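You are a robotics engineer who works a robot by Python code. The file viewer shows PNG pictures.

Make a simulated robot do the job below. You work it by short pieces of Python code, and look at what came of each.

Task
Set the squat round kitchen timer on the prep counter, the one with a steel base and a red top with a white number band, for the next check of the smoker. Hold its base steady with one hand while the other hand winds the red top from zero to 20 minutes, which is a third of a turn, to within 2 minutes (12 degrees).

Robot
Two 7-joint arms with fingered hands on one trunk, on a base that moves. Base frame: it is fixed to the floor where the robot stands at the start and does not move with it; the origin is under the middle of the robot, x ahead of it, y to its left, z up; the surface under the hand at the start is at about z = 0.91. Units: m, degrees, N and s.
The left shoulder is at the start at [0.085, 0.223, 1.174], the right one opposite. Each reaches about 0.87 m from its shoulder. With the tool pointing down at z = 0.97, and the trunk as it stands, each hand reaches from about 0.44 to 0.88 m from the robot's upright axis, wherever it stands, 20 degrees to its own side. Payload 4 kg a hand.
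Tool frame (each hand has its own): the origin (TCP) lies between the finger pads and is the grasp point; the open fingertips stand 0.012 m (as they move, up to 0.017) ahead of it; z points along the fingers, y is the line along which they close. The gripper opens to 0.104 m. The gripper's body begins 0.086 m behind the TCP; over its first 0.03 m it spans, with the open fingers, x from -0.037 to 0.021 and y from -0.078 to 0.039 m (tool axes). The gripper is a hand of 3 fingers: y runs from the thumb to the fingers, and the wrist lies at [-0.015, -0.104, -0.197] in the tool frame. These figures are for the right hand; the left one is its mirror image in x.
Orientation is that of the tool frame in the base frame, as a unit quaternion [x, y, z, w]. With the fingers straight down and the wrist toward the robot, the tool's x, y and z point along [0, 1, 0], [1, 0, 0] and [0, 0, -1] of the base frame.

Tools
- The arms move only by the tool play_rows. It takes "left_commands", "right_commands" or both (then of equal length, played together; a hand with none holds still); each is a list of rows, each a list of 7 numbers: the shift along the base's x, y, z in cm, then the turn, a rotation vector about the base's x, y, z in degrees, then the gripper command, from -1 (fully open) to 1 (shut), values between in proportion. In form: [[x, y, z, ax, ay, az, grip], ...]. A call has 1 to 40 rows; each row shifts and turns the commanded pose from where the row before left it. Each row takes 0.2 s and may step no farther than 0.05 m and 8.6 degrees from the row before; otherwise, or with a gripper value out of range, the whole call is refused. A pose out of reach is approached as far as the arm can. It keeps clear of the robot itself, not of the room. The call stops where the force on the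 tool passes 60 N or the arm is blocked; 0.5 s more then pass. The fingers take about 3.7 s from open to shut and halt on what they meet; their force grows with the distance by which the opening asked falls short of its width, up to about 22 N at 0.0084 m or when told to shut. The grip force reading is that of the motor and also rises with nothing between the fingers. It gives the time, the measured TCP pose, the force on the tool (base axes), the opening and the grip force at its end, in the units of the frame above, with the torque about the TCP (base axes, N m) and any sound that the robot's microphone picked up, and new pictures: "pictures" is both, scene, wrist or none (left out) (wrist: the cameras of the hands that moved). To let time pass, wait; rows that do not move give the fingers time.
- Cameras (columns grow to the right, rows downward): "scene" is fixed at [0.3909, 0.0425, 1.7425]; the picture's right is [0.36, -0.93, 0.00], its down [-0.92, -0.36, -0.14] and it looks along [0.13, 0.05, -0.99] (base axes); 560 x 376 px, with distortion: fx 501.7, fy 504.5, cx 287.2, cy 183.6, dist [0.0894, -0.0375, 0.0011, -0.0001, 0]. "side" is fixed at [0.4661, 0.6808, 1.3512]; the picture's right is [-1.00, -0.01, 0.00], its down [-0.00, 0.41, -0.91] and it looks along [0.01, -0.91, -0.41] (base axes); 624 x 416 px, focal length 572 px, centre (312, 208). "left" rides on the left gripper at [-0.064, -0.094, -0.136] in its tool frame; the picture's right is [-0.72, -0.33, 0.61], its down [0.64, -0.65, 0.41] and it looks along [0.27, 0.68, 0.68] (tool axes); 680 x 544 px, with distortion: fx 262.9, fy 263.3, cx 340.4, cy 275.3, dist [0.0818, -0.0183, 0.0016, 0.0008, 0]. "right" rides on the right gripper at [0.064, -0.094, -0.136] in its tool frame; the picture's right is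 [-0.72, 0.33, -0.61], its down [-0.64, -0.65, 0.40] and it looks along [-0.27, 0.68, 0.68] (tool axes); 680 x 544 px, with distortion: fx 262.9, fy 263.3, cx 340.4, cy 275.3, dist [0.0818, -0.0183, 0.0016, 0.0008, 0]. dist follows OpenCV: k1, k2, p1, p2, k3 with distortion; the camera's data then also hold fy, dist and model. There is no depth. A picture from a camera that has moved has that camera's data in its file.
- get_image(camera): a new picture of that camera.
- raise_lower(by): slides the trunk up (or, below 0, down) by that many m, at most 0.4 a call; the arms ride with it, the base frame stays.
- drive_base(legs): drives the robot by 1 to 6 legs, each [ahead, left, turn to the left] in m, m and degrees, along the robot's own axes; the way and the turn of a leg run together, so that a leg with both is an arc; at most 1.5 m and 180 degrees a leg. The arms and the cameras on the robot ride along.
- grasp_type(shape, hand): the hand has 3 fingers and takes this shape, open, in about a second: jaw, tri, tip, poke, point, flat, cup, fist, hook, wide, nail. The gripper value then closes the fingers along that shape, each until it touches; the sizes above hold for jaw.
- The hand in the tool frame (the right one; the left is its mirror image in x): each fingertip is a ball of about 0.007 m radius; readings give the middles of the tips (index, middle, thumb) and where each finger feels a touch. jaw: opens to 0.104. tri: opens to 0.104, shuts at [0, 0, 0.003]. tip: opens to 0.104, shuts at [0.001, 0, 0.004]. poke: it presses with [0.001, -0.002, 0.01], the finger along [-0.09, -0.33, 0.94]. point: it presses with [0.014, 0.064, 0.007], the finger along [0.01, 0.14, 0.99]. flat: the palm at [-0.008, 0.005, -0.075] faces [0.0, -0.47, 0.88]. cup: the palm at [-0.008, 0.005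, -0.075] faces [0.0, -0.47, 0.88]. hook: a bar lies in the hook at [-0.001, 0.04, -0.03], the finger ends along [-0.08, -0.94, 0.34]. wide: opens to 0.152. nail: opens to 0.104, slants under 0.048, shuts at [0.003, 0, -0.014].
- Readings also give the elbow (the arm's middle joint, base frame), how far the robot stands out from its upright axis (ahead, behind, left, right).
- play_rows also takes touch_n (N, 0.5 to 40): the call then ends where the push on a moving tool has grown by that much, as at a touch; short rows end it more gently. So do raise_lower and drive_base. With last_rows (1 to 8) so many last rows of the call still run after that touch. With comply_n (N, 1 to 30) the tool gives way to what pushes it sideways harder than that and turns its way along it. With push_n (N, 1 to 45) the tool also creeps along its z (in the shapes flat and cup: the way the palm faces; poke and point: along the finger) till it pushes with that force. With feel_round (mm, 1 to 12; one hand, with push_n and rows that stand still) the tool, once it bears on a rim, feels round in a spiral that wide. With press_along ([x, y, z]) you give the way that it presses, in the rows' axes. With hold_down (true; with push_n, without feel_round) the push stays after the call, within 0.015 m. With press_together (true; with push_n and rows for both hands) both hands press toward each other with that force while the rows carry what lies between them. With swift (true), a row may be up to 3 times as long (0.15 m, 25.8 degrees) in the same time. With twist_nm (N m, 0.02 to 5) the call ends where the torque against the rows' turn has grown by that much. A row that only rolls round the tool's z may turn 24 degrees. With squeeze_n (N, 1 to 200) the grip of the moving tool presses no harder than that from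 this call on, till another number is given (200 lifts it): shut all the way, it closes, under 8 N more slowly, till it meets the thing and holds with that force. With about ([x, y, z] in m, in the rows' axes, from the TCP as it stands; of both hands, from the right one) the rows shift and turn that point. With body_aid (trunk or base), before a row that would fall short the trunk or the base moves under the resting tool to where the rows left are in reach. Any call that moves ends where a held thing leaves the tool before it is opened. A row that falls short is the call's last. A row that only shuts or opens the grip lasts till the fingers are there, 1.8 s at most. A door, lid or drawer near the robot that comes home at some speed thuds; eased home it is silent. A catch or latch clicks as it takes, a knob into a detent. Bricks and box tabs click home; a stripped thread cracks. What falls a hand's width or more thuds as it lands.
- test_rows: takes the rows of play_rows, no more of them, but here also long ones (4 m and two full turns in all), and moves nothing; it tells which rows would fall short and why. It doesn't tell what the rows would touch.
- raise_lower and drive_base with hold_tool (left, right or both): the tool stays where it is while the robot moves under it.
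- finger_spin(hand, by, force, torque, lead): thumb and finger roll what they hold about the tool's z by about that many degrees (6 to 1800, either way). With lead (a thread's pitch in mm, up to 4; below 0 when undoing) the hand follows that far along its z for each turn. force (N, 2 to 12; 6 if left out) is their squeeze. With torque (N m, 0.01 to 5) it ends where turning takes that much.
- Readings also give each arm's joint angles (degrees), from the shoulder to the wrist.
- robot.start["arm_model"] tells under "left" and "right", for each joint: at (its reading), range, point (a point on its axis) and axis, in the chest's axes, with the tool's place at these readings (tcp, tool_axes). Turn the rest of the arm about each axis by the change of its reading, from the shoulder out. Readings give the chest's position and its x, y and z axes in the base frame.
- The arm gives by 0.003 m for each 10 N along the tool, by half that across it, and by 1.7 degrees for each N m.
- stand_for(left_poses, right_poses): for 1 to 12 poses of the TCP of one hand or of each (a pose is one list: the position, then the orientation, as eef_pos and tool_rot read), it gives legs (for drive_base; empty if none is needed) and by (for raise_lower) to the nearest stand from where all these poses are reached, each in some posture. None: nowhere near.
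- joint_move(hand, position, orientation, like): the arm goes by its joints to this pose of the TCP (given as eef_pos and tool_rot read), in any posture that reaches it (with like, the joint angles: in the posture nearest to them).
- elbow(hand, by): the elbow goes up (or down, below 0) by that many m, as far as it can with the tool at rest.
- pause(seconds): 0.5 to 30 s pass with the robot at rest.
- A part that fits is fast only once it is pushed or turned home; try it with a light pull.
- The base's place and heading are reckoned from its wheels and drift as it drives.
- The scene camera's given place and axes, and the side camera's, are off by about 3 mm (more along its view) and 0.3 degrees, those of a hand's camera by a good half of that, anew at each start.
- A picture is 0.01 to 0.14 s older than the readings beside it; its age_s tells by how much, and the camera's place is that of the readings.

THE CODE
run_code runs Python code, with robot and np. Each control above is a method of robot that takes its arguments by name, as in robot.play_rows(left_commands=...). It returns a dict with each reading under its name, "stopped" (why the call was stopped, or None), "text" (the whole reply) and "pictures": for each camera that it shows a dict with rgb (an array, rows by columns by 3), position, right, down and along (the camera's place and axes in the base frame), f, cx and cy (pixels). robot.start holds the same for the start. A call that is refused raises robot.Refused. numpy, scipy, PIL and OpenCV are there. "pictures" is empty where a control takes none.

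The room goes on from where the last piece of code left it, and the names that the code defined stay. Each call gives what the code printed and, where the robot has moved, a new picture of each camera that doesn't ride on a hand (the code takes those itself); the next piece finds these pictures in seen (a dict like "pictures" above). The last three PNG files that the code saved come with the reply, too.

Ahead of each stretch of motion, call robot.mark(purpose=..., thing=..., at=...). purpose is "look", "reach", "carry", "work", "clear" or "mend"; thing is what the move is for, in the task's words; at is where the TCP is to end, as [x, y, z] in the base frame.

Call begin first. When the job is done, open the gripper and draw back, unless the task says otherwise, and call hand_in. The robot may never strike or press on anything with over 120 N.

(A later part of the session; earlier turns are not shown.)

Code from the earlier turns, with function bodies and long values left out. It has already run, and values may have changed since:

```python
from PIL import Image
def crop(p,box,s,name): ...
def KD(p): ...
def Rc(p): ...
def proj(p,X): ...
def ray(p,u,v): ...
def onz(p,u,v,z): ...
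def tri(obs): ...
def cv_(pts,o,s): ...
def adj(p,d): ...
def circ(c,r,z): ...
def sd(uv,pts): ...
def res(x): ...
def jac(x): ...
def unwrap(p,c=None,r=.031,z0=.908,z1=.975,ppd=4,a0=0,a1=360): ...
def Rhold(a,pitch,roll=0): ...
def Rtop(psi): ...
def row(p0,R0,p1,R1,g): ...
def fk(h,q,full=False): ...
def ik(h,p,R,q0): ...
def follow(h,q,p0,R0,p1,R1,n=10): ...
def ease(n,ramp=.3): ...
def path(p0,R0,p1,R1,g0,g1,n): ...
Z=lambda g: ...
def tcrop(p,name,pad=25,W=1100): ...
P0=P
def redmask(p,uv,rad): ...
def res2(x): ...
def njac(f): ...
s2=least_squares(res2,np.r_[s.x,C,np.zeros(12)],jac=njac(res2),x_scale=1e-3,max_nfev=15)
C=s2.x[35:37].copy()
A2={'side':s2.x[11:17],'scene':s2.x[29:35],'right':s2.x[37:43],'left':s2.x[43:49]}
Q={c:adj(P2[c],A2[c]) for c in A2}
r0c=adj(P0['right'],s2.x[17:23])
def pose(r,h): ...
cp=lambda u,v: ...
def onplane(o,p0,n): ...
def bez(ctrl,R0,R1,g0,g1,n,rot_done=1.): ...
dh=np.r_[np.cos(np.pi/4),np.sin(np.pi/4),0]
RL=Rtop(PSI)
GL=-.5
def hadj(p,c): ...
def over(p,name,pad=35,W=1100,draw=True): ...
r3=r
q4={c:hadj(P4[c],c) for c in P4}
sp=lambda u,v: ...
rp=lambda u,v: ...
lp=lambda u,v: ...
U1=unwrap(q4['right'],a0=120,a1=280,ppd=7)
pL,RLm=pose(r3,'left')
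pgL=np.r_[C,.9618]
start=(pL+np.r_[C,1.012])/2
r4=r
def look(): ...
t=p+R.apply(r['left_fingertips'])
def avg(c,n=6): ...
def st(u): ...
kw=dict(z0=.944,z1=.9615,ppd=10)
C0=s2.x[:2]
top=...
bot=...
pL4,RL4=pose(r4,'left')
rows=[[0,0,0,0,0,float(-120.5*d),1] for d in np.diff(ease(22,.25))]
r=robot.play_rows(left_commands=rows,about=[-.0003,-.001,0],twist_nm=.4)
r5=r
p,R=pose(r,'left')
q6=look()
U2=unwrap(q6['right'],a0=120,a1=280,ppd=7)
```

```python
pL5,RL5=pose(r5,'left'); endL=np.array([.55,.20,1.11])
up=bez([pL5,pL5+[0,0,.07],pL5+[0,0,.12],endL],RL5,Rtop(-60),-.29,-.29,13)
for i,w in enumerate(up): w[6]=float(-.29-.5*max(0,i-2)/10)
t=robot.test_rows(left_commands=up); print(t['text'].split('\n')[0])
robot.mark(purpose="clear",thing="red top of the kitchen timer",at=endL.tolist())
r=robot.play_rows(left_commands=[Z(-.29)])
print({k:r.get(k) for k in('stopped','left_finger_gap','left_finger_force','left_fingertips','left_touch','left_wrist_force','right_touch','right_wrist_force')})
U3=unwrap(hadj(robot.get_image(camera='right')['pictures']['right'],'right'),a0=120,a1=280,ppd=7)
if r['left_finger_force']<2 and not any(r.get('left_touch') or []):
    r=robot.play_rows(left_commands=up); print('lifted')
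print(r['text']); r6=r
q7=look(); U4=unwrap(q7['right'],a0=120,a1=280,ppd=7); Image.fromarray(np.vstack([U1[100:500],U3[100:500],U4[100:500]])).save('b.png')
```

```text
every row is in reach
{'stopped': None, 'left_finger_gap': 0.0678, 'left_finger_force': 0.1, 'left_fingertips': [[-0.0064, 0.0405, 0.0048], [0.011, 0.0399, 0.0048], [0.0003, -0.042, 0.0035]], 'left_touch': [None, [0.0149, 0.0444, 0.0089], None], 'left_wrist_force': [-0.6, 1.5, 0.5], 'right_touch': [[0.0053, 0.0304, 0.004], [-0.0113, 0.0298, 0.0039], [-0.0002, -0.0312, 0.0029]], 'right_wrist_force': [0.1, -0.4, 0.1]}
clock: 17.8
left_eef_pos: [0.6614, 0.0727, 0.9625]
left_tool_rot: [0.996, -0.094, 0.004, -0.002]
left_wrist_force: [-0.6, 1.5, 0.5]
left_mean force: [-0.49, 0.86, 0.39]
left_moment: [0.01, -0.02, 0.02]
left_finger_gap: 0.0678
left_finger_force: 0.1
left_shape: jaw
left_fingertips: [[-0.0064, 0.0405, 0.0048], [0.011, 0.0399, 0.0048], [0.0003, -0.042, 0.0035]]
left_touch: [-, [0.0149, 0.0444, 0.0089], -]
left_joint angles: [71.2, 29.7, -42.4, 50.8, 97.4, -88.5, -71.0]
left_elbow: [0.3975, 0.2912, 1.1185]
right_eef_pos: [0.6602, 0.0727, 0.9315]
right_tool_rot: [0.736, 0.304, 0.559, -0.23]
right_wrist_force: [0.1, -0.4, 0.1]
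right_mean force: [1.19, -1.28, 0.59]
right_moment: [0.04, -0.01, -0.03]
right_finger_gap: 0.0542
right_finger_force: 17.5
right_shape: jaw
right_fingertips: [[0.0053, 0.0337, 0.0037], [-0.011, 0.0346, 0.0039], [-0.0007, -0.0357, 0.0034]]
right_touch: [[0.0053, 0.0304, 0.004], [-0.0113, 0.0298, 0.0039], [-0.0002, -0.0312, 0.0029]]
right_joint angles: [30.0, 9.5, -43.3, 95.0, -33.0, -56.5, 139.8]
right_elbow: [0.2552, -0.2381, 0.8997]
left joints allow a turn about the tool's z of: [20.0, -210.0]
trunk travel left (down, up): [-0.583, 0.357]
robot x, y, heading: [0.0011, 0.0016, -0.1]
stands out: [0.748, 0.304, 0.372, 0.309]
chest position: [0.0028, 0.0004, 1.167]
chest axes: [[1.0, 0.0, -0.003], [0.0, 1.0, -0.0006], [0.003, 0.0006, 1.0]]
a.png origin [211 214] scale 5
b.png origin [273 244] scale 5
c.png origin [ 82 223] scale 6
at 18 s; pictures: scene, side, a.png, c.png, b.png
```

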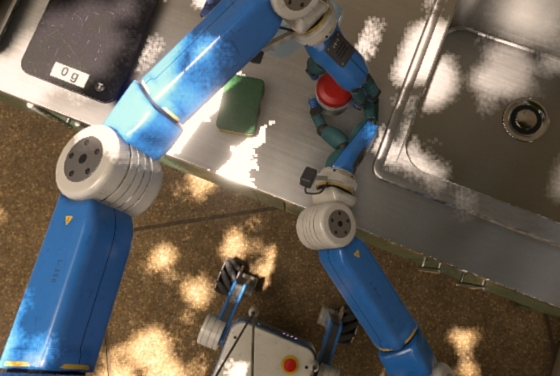

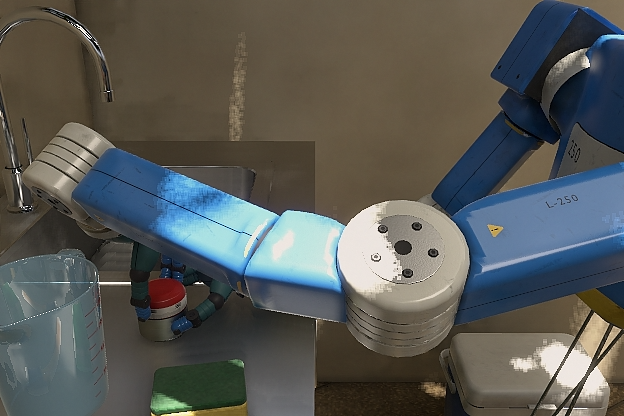

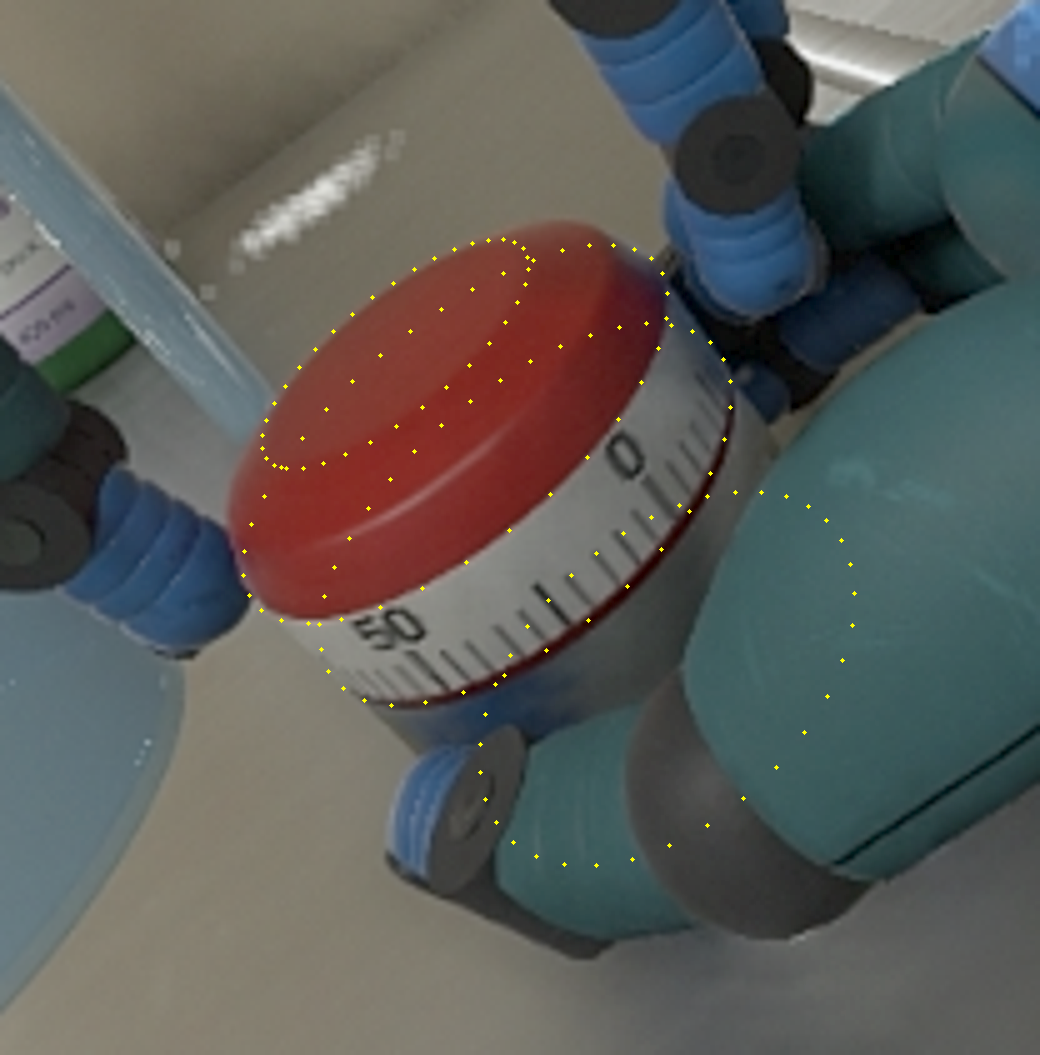

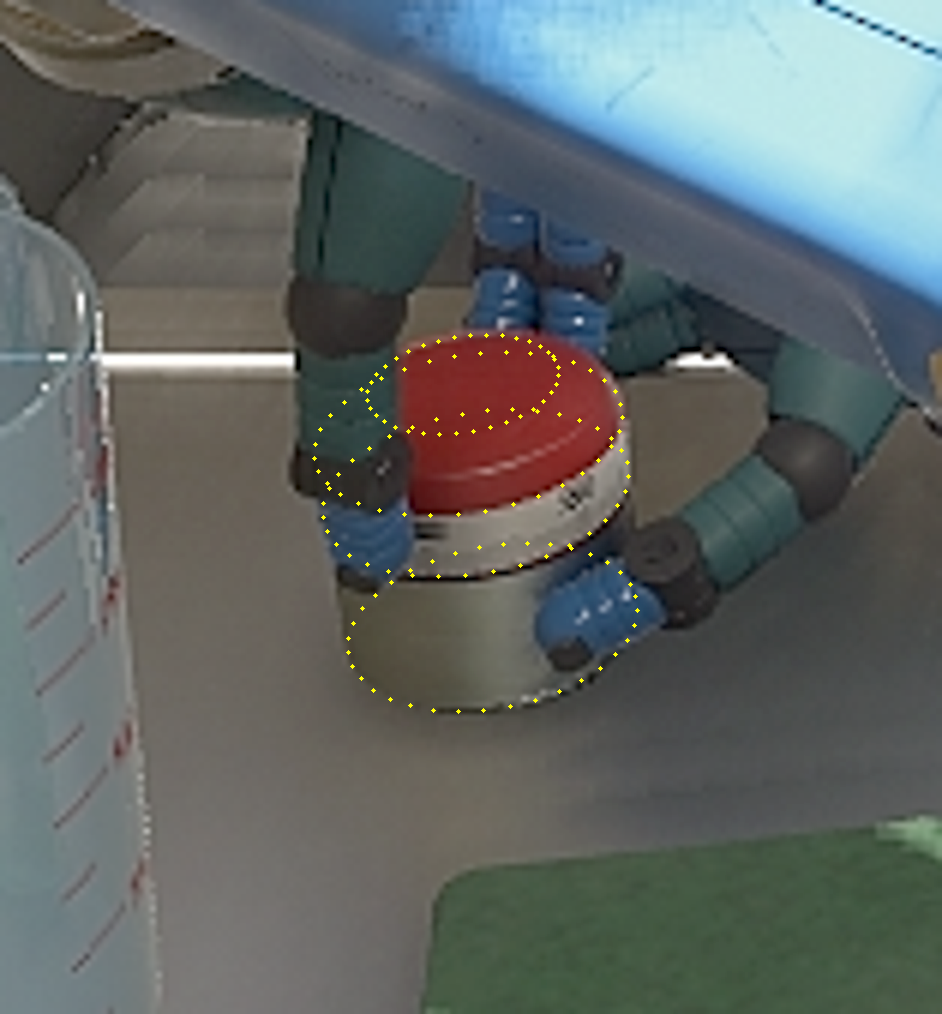

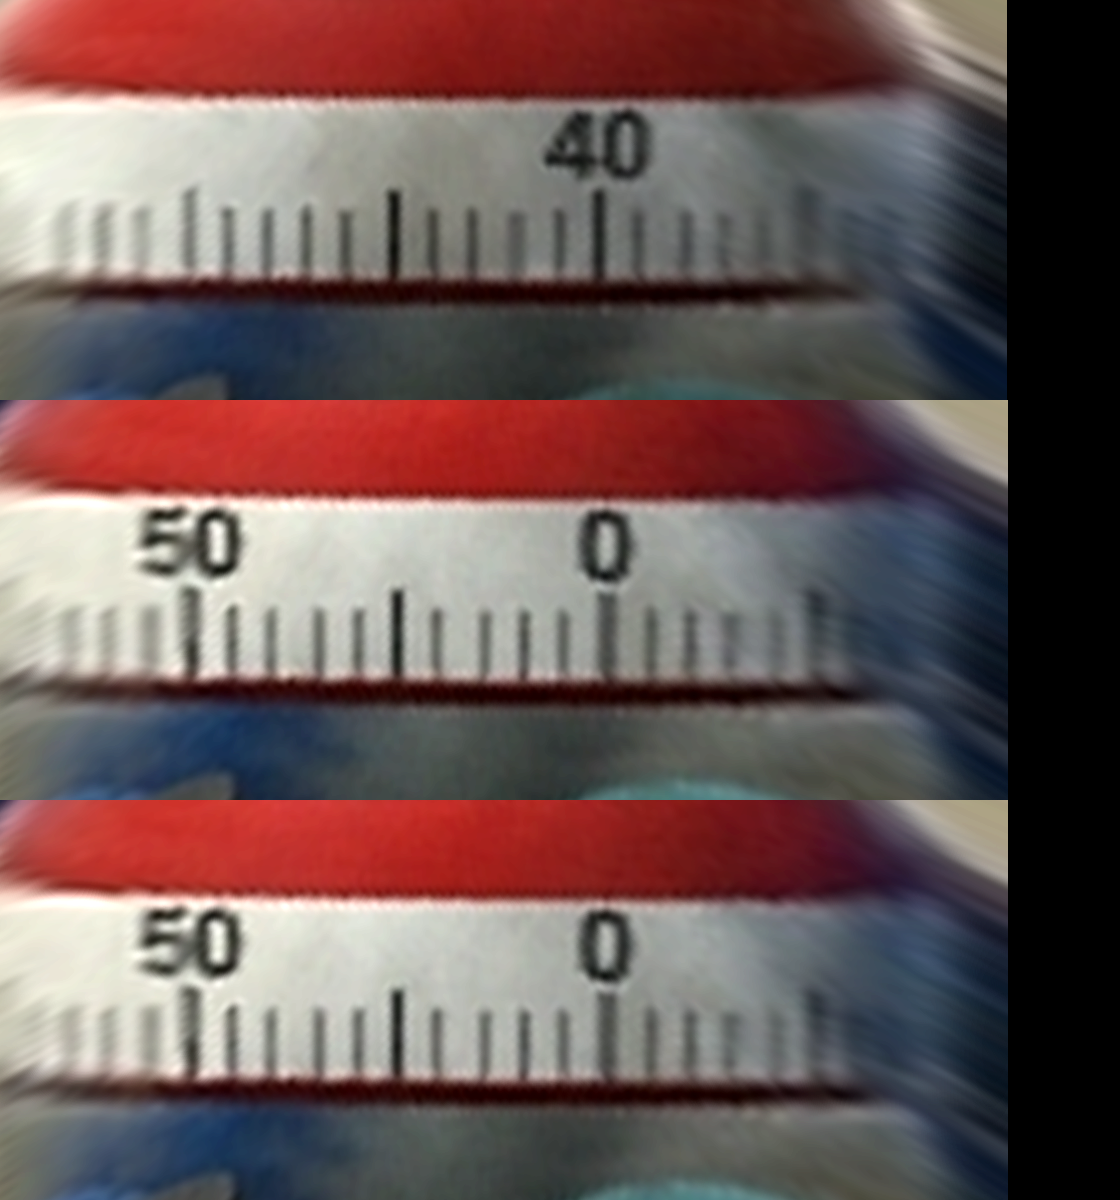

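```python
robot.mark(purpose="clear",thing="red top of the kitchen timer",at=endL.tolist())
r=robot.play_rows(left_commands=up,right_commands=[Z(1)]*5+[Z(-.75)]*8)
print({k:r.get(k) for k in('stopped','left_eef_pos','left_touch','right_finger_gap','right_touch','right_wrist_force')})
if r['stopped'] is None and r['right_finger_gap']>.078:
    pR6,RR6=pose(r,'right'); endR=np.array([.55,-.05,1.02])
    robot.mark(purpose="clear",thing="steel base of the kitchen timer",at=endR.tolist())
    r=robot.play_rows(right_commands=bez([pR6,pR6-.09*dh+[0,0,.025],endR],RR6,RR6,-.75,-1,10))
print(r['text']); r7=r
q8=look(); U5=unwrap(q8['right'],a0=120,a1=300,ppd=7); U1w=unwrap(q4['right'],a0=120,a1=300,ppd=7)
Image.fromarray(np.vstack([U1w[100:500],U5[100:700],unwrap(q8['side'],a0=20,a1=200,ppd=7)[100:500]])).save('b.png')
Image.fromarray(np.hstack([P0['scene']['rgb'],robot.get_image(camera='scene')['pictures']['scene']['rgb']])).save('c.png')
```

```text
{'stopped': None, 'left_eef_pos': [0.5505, 0.1997, 1.1103], 'left_touch': None, 'right_finger_gap': 0.0918, 'right_touch': None, 'right_wrist_force': [-0.5, -0.4, -0.5]}
clock: 23.2
left_eef_pos: [0.5506, 0.1996, 1.1102]
left_tool_rot: [0.966, 0.258, -0.004, -0.002]
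left_wrist_force: [0.3, 0.2, -0.6]
left_moment: [0.02, 0.0, 0.03]
left_finger_gap: 0.0934
left_finger_force: 0.0
left_shape: jaw
left_fingertips: [[-0.0056, 0.0542, 0.003], [0.0104, 0.0545, 0.0036], [-0.0007, -0.0538, 0.0027]]
left_joint angles: [59.2, 67.7, -28.9, 102.2, 100.2, -81.3, -13.8]
left_elbow: [0.2845, 0.4779, 1.1616]
right_eef_pos: [0.5498, -0.0488, 1.0215]
right_tool_rot: [0.737, 0.305, 0.558, -0.23]
right_wrist_force: [0.1, -0.3, 0.4]
right_moment: [0.02, 0.01, -0.01]
right_finger_gap: 0.1029
right_finger_force: 0.1
right_shape: jaw
right_fingertips: [[0.0066, 0.0566, 0.0026], [-0.0113, 0.0593, 0.0042], [0.0001, -0.0592, 0.002]]
right_joint angles: [17.9, 28.6, -36.1, 134.7, -18.4, -71.5, 127.8]
right_elbow: [0.1974, -0.3576, 0.9016]
right joints allow a turn about the tool's z of: [90.0, -340.0]
trunk travel left (down, up): [-0.583, 0.357]
robot x, y, heading: [0.0011, 0.0016, -0.1]
stands out: [0.606, 0.304, 0.554, 0.431]
chest position: [0.0021, 0.0007, 1.1675]
chest axes: [[1.0, 0.0, -0.0023], [0.0, 1.0, -0.0007], [0.0023, 0.0007, 1.0]]
a.png origin [171 319] scale 7
b.png origin [298 224] scale 8
c.png origin [ 82 223] scale 6
at 23 s; pictures: scene, side, a.png, b.png, c.png
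```

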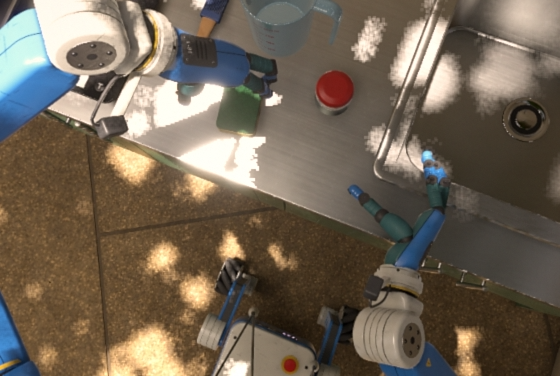

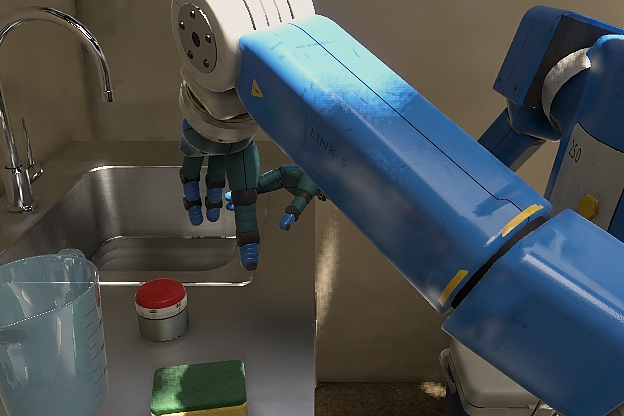

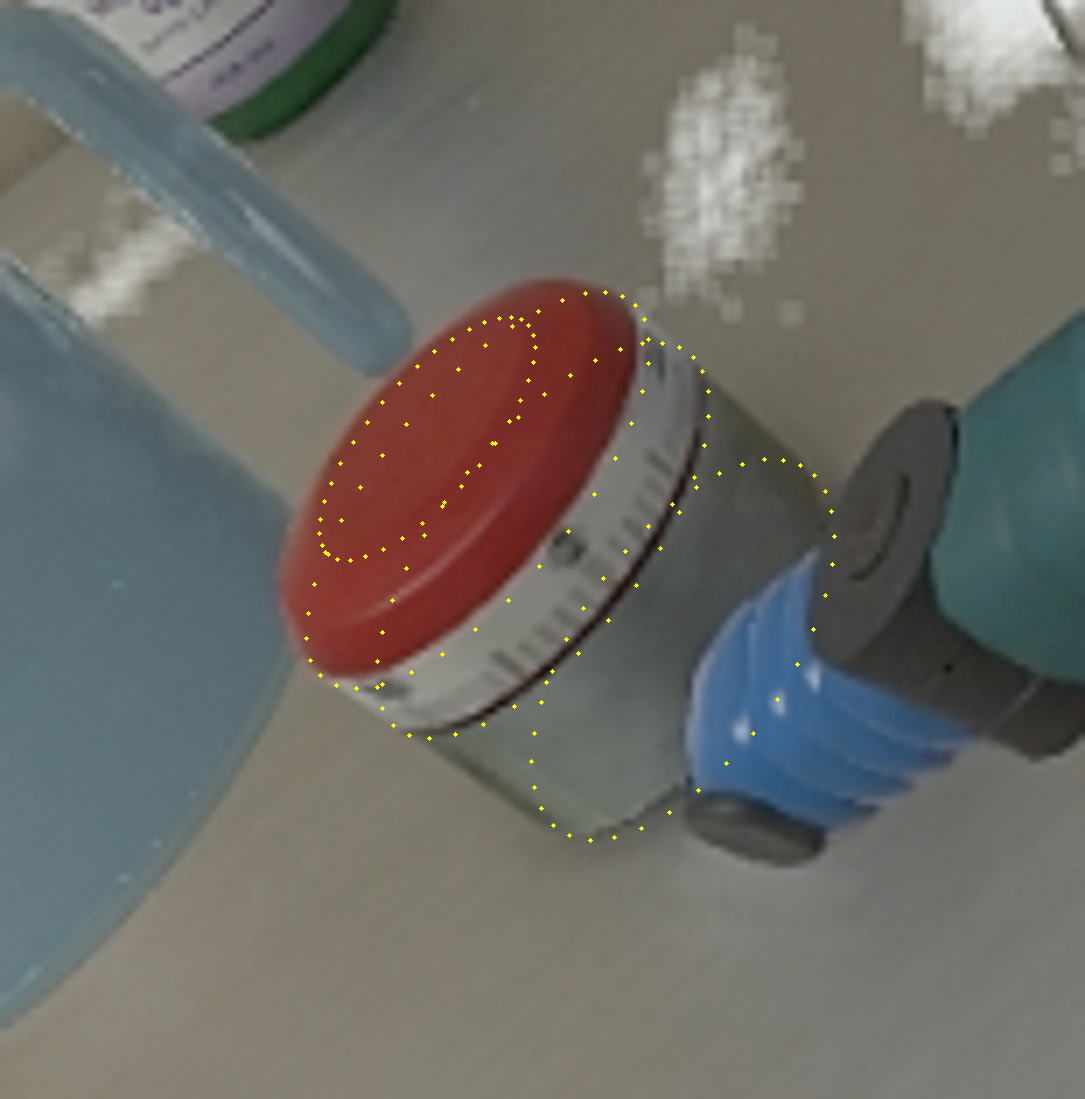

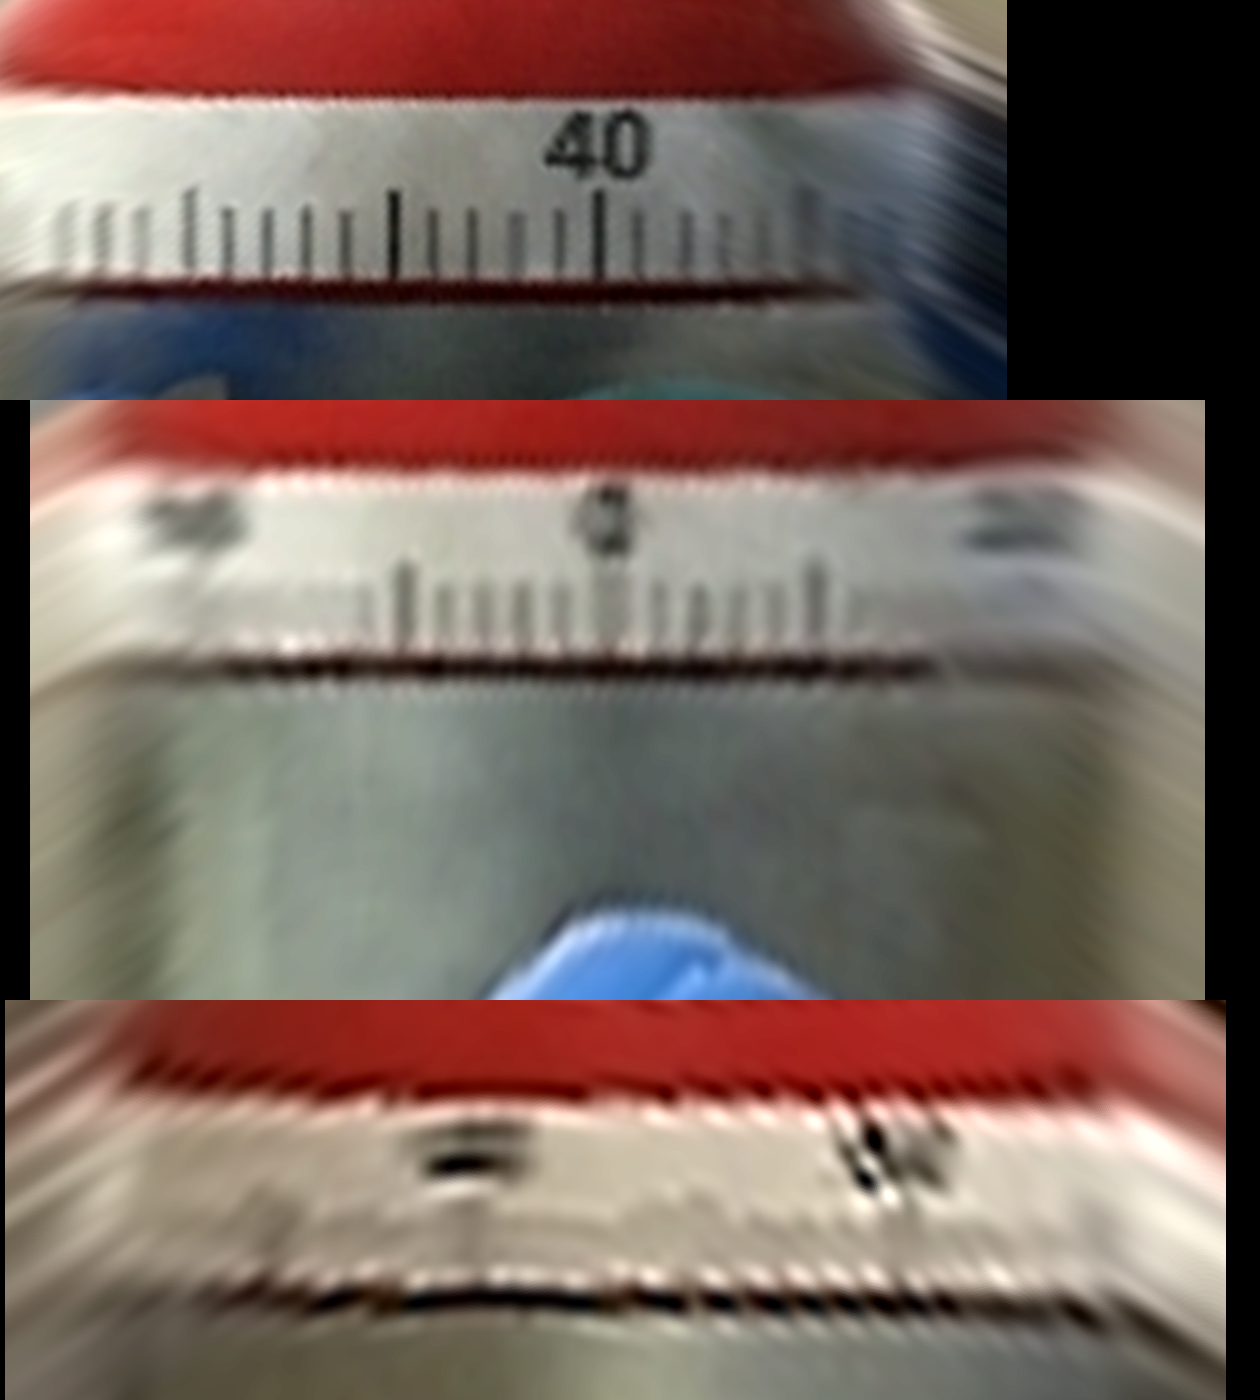

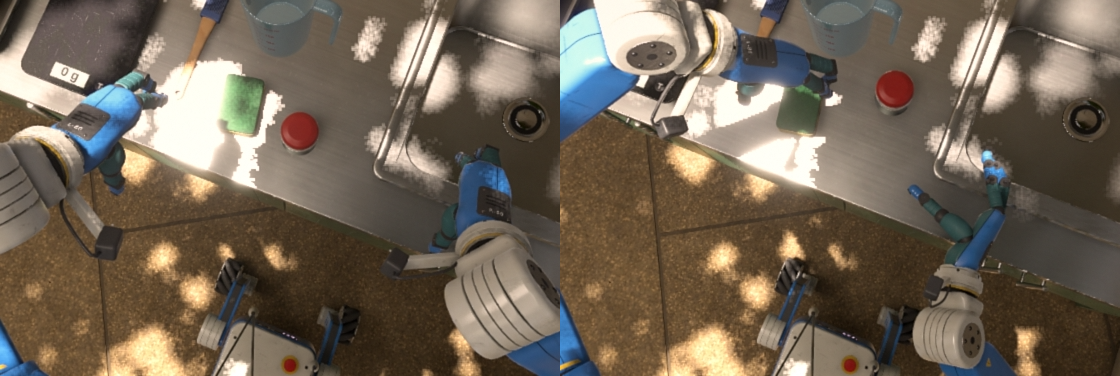

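Request:
hand_in()

```text
Handed in.
```

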